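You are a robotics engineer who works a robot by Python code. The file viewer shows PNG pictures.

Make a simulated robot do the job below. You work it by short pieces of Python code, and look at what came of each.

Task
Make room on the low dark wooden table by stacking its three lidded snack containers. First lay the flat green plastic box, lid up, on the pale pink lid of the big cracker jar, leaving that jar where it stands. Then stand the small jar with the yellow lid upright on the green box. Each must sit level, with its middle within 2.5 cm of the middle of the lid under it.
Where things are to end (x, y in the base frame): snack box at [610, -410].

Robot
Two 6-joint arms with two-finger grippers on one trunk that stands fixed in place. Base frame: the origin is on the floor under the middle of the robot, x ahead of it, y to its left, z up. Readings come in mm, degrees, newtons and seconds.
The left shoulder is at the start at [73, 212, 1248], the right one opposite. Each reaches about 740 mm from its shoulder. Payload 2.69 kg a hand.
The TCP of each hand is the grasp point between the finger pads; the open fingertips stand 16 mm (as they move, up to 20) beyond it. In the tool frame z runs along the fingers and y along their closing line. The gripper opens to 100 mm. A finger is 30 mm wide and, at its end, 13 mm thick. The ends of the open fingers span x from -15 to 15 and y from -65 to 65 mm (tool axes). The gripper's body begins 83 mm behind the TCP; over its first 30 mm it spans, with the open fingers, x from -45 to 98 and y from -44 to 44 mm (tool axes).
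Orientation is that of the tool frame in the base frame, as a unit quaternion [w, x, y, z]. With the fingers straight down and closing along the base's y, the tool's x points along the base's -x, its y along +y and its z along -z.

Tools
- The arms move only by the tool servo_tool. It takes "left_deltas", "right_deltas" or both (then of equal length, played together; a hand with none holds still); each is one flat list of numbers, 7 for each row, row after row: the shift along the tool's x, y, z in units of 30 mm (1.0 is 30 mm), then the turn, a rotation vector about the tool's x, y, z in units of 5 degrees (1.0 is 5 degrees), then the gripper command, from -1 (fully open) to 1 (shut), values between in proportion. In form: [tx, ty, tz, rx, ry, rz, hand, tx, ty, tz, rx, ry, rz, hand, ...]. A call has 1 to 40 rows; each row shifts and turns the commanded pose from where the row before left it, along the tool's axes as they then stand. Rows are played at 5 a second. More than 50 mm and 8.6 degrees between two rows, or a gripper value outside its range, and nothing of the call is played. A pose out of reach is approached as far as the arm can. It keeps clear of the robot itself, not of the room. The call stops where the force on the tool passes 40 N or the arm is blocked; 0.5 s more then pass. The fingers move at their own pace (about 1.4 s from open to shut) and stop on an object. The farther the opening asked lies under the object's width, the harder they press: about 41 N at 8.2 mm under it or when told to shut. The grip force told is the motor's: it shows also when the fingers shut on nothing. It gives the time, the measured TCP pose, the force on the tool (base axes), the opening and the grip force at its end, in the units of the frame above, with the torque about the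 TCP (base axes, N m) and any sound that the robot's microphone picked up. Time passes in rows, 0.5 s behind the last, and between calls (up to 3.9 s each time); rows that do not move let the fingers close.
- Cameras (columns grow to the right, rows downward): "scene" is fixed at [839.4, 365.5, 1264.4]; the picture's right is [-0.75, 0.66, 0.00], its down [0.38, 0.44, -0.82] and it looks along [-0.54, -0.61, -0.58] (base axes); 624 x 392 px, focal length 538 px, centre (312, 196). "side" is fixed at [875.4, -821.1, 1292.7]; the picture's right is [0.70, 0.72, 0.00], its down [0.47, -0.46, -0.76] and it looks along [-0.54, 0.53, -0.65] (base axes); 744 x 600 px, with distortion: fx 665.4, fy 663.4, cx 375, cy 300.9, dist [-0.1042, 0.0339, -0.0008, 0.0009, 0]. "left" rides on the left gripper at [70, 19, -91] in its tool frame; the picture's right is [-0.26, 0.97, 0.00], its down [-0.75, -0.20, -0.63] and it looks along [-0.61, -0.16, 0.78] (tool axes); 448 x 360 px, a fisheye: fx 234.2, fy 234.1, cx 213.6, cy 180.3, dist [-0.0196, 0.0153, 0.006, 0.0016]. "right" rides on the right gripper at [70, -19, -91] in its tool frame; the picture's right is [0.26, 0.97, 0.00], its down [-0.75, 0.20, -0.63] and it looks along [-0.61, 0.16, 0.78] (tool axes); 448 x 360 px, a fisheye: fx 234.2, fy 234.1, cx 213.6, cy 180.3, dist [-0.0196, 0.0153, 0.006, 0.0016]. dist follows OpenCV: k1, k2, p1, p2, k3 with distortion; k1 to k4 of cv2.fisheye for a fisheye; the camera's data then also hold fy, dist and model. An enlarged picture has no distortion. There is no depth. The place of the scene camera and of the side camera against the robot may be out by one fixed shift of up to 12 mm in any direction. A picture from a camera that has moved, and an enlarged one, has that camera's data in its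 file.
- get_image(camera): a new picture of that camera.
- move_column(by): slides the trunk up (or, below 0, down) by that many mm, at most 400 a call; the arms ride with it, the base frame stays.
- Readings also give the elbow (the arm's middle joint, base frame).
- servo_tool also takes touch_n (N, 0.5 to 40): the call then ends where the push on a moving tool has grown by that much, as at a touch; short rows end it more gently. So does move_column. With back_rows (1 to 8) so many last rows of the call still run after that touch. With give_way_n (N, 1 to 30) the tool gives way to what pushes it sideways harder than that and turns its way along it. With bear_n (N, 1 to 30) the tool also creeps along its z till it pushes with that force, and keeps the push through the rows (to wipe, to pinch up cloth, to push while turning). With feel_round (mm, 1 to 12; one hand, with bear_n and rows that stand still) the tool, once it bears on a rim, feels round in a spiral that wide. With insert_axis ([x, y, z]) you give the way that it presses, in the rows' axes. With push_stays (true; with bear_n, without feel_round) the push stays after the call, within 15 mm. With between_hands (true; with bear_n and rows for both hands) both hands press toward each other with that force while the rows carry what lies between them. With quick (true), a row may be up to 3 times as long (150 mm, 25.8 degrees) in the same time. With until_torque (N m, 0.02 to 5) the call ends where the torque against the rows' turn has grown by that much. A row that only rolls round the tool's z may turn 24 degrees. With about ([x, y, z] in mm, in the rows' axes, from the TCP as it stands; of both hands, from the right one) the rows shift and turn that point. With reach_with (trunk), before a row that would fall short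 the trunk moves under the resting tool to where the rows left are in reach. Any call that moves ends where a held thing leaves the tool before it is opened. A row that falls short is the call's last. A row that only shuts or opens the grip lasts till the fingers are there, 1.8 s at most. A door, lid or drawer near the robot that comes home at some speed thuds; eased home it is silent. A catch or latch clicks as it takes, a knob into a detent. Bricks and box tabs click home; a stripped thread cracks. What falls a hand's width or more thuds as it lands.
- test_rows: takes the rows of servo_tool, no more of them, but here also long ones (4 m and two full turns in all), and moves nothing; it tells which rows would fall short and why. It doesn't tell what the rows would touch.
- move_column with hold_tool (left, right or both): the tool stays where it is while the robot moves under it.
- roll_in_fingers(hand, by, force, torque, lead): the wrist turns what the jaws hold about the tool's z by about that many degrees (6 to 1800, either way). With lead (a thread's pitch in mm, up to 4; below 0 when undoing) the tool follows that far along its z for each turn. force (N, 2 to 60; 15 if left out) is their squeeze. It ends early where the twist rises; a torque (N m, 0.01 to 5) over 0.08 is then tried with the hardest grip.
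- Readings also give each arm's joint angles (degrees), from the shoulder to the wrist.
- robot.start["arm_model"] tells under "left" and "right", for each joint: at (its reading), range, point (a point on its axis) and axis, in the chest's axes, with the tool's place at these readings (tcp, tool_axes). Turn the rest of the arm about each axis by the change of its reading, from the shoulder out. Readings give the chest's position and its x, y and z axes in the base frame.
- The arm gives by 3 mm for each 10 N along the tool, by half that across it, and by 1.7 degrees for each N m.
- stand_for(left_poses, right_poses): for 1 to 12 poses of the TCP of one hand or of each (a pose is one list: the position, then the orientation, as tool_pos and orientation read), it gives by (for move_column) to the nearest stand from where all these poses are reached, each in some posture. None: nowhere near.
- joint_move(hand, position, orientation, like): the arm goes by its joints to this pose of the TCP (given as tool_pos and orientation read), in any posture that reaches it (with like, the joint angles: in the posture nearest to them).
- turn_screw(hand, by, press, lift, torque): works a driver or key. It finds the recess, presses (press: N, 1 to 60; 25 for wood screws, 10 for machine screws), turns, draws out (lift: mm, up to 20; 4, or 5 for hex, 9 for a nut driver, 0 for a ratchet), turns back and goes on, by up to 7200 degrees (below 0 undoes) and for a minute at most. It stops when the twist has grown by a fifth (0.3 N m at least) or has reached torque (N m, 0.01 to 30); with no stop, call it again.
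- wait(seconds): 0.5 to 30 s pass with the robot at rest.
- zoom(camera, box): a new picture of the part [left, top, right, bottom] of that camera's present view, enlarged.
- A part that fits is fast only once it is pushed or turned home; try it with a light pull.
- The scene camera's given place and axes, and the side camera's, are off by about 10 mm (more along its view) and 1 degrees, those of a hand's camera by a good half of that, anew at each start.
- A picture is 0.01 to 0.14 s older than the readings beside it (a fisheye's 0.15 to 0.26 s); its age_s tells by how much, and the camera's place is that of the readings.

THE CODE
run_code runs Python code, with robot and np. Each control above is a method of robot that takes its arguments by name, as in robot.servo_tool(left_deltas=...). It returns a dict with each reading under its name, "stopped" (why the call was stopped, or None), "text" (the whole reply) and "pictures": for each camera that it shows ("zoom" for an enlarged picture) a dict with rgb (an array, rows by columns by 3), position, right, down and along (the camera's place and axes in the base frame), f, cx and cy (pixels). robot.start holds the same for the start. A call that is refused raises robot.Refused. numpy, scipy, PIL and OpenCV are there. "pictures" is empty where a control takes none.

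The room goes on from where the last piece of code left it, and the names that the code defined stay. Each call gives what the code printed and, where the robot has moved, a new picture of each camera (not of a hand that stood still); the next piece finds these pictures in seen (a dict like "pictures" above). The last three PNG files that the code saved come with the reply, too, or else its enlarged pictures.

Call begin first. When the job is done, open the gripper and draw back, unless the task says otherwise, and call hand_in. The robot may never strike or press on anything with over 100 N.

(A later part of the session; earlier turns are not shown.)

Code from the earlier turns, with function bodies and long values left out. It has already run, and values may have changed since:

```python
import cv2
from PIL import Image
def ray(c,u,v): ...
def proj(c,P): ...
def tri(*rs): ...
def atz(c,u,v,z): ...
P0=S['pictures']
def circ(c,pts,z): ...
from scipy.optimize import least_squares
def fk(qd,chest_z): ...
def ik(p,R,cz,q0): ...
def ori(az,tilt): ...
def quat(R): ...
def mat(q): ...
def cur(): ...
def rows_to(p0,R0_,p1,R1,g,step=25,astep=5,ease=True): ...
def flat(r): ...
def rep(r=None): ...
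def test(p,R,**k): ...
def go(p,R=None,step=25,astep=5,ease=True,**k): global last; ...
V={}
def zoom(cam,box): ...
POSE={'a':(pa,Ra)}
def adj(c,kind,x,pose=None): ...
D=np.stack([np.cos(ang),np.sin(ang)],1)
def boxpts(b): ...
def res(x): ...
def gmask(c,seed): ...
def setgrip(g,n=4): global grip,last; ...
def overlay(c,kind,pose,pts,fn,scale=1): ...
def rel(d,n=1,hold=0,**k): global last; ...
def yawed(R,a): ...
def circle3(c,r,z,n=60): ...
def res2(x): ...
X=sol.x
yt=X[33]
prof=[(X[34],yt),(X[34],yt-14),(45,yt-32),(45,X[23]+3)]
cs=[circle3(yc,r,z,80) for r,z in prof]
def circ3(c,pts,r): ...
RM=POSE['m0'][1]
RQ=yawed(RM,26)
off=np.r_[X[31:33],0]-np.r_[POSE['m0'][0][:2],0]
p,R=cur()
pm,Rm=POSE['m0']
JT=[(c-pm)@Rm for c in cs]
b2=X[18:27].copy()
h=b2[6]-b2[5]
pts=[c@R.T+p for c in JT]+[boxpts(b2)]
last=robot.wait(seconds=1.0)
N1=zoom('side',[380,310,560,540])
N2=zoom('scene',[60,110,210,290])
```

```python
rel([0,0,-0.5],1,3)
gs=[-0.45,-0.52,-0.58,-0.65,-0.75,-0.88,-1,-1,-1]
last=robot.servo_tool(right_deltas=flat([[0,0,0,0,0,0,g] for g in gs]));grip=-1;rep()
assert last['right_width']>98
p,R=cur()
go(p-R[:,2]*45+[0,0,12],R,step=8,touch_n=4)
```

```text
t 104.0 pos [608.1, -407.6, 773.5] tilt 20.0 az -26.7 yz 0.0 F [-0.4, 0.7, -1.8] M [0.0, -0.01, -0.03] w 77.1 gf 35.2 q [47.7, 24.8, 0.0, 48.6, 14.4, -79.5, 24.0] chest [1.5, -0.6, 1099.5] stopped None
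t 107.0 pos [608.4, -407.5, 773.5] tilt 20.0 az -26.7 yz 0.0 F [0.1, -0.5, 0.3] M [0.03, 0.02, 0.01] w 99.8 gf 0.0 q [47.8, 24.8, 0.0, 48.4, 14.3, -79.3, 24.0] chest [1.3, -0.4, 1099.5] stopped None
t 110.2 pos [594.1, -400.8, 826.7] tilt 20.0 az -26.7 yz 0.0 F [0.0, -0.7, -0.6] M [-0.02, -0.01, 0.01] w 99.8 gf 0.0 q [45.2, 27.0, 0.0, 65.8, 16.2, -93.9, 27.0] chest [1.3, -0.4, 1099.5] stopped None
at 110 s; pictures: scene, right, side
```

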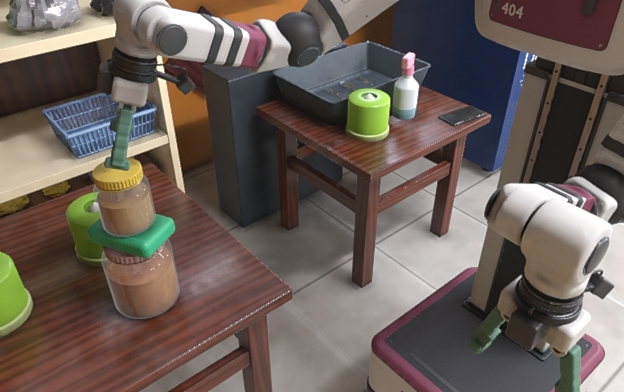

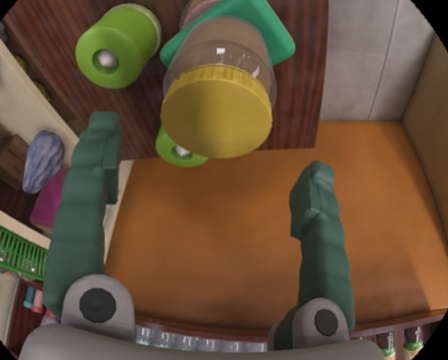

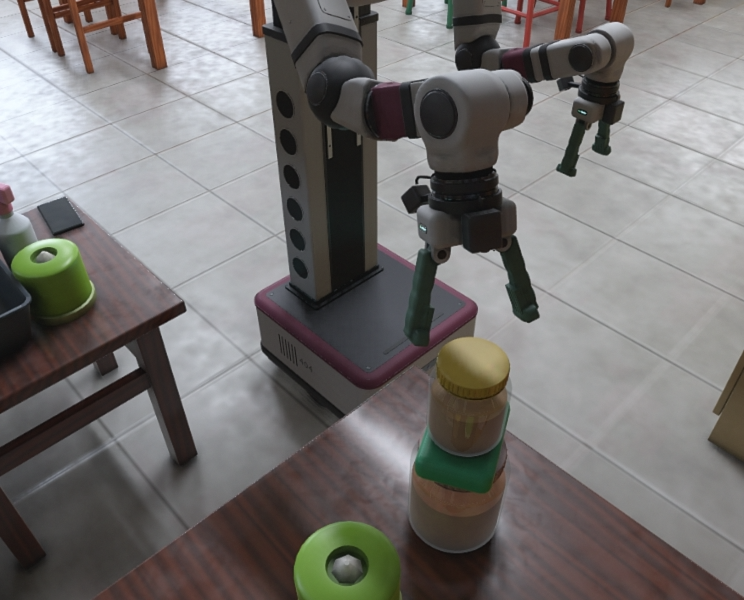

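```python
p,R=cur()
test([440,-345,835],ori(-22,18))
go([440,-345,835],ori(-22,18),step=20)
last=robot.wait(seconds=5);rep()
POSE['o']=cur()
O1=zoom('side',[380,320,560,560]);O2=zoom('scene',[60,140,210,330]);O3=zoom('right',[110,90,310,290])
def ymask(c):
    hsv=cv2.cvtColor(c['rgb'],cv2.COLOR_RGB2HSV)
    m=((hsv[...,0]>18)&(hsv[...,0]<31)&(hsv[...,1]>120)&(hsv[...,2]>45)).astype(np.uint8)
    m=cv2.morphologyEx(m,cv2.MORPH_OPEN,np.ones((5,5),np.uint8))
    cs_=cv2.findContours(m,cv2.RETR_EXTERNAL,cv2.CHAIN_APPROX_NONE)[0]
    return max(cs_,key=cv2.contourArea)[:,0].astype(float)
yv=[(O1,'side',None),(O2,'scene',None)]
yo=[(ymask(c)@D.T).max(0) for c,_,_ in yv]
def f(y):
    P=np.vstack([circle3(y[:2],38.2,y[2]),circle3(y[:2],38.2,y[2]-15)])
    return np.concatenate([((proj(adj(c,k,X,p_),P)@D.T).max(0)-o)*800/c['f'] for (c,k,p_),o in zip(yv,yo)])
s=least_squares(f,[609,-410,773],loss='soft_l1');print('yellow lid',s.x,np.abs(s.fun).max(),'box',X[38:40],'pink',X[27:29])
jar=[circle3(s.x[:2],r,z-yt+s.x[2]) for r,z in prof]
pts=jar+[boxpts(b2),circle3(X[27:29],X[30],X[29])]
overlay(O1,'side',None,pts,'o1.png',1);overlay(O2,'scene',None,pts,'o2.png',2)
a=robot.get_image(camera='scene')['pictures']['scene']['rgb']
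Image.fromarray(np.hstack([cv2.addWeighted(P0['scene']['rgb'],.5,a,.5,0),cv2.resize(O3['rgb'],(392,392))])).save('o3.png')
```

```text
right hand would fall short: row 7, 8, 9 (row 7: joint 5 at its end (1 is at the shoulder); short by 23.0 mm and 1.0 degrees; another posture of the arm reaches the last pose; with reach_with the robot looks for a place from which the rows are in reach)
t 112.3 pos [483.8, -361.0, 832.4] tilt 18.8 az -22.9 yz 0.1 F [0.8, -0.8, -0.3] M [0.01, 0.05, 0.06] w 99.8 gf 0.2 q [25.2, 26.9, 0.0, 108.8, 20.8, -115.3, 35.1] chest [1.5, -0.4, 1099.5] stopped None
   !! right hand out of reach, approached as far as the arm can: row 8 (row 8: joint 5 at its end (1 is at the shoulder); short by 10.0 mm and 0.0 degrees)
t 117.3 pos [484.0, -361.1, 832.6] tilt 18.8 az -22.9 yz 0.1 F [0.1, 0.8, 0.0] M [0.01, 0.01, -0.01] w 99.8 gf 0.1 q [25.3, 26.9, 0.0, 108.7, 20.9, -115.3, 35.1] chest [1.2, -0.4, 1099.5] stopped None
yellow lid [ 607.77 -414.61  770.53] 41.8256321704641 box [ 608.64 -410.06] pink [ 609.81 -410.71]
at 117 s; pictures: scene, right, side, o1.png, o2.png, o3.png
```

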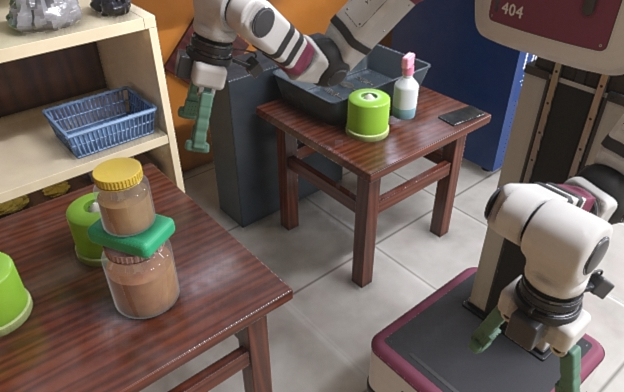

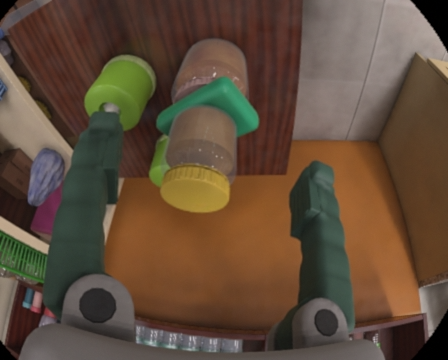

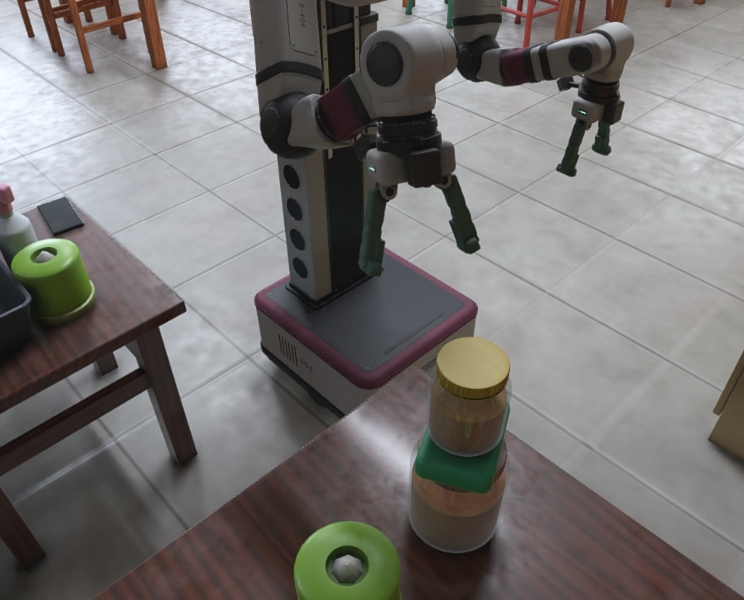

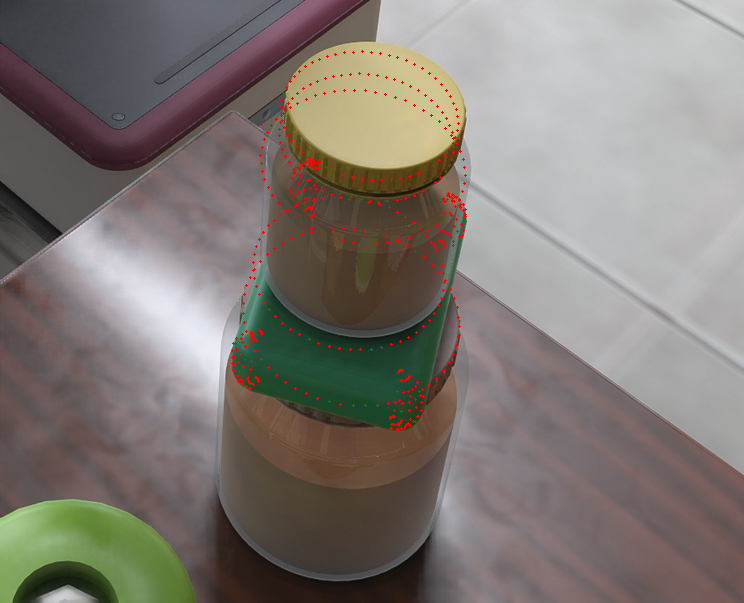

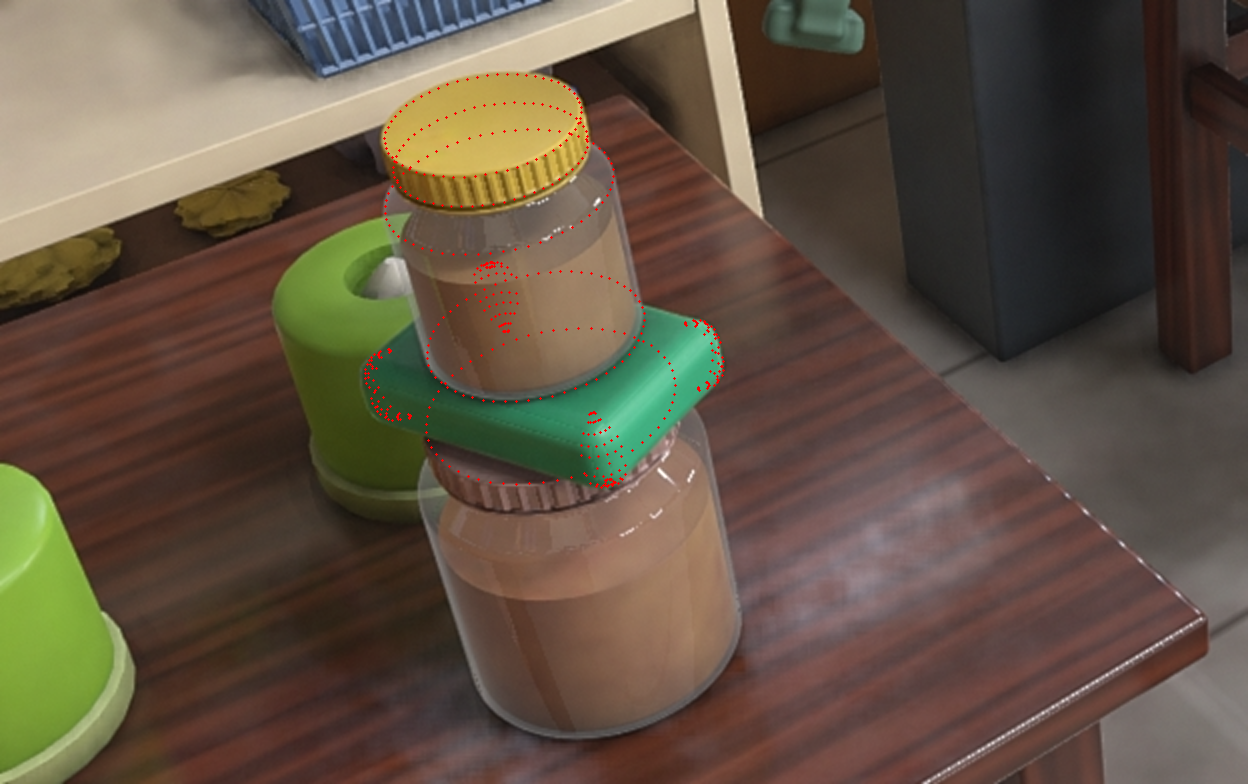

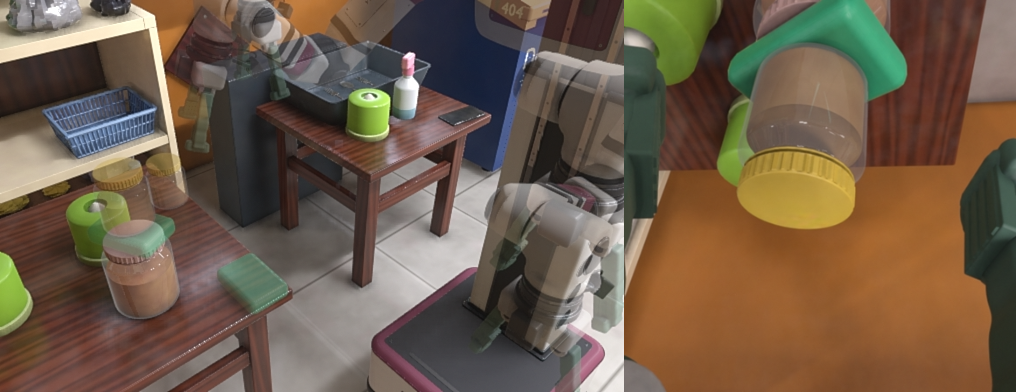

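```python
last=robot.move_column(by=120);rep()
last=robot.wait(seconds=3)
print(tri(ray(adj(O1,'side',X),375,104),ray(adj(O2,'scene',X),242,62.5),ray(adj(O3,'h',X,'o'),198,219)))
print(circ(adj(O1,'side',X),[(285,100),(370,42),(465,105),(378,168)],772))
_=zoom('scene',[60,140,210,330])
```

```text
t 119.3 pos [484.5, -360.9, 950.2] tilt 18.8 az -22.9 yz 0.1 F [0.2, 0.2, -0.2] M [0.02, -0.01, -0.01] w 99.8 gf 0.0 q [25.3, 27.0, 0.0, 108.6, 21.0, -115.2, 35.1] chest [0.0, -0.7, 1219.2] stopped None
(array([ 606.4, -409.7,  769.1]), [1.8, 3.6, 3.9])
(array([ 606.5, -409. ]), np.float64(76.4))
at 122 s; pictures: scene, right, left, side, 166_zoom.png
```

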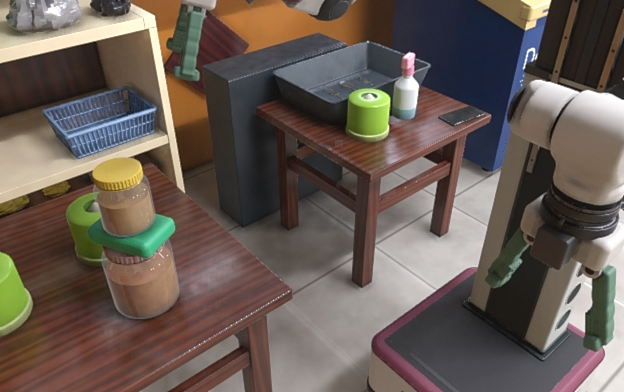

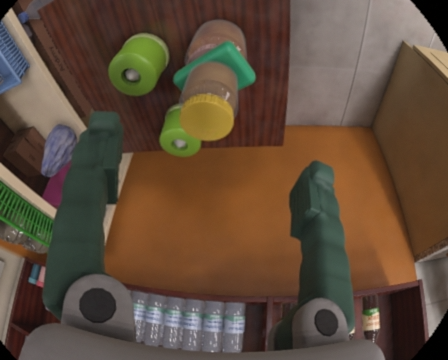

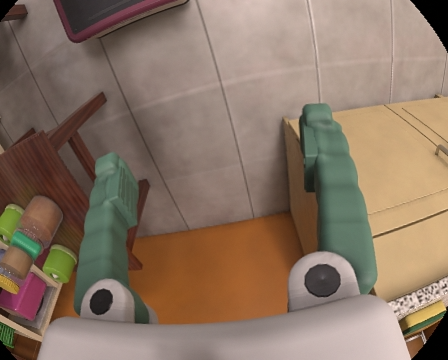

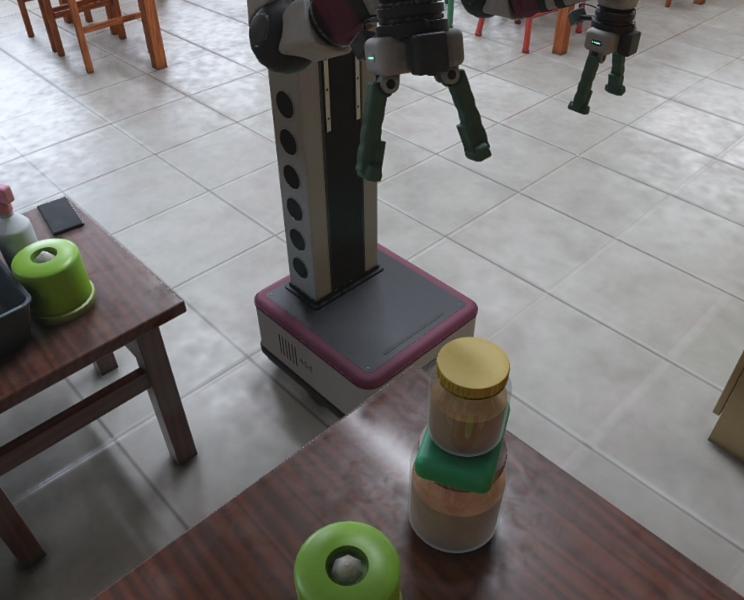

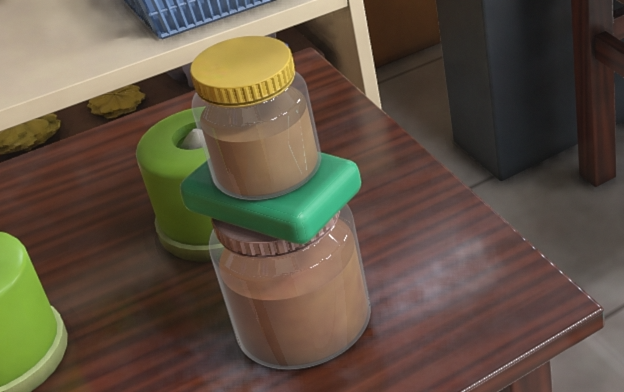

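Request:
hand_in()

```text
Handed in.
```

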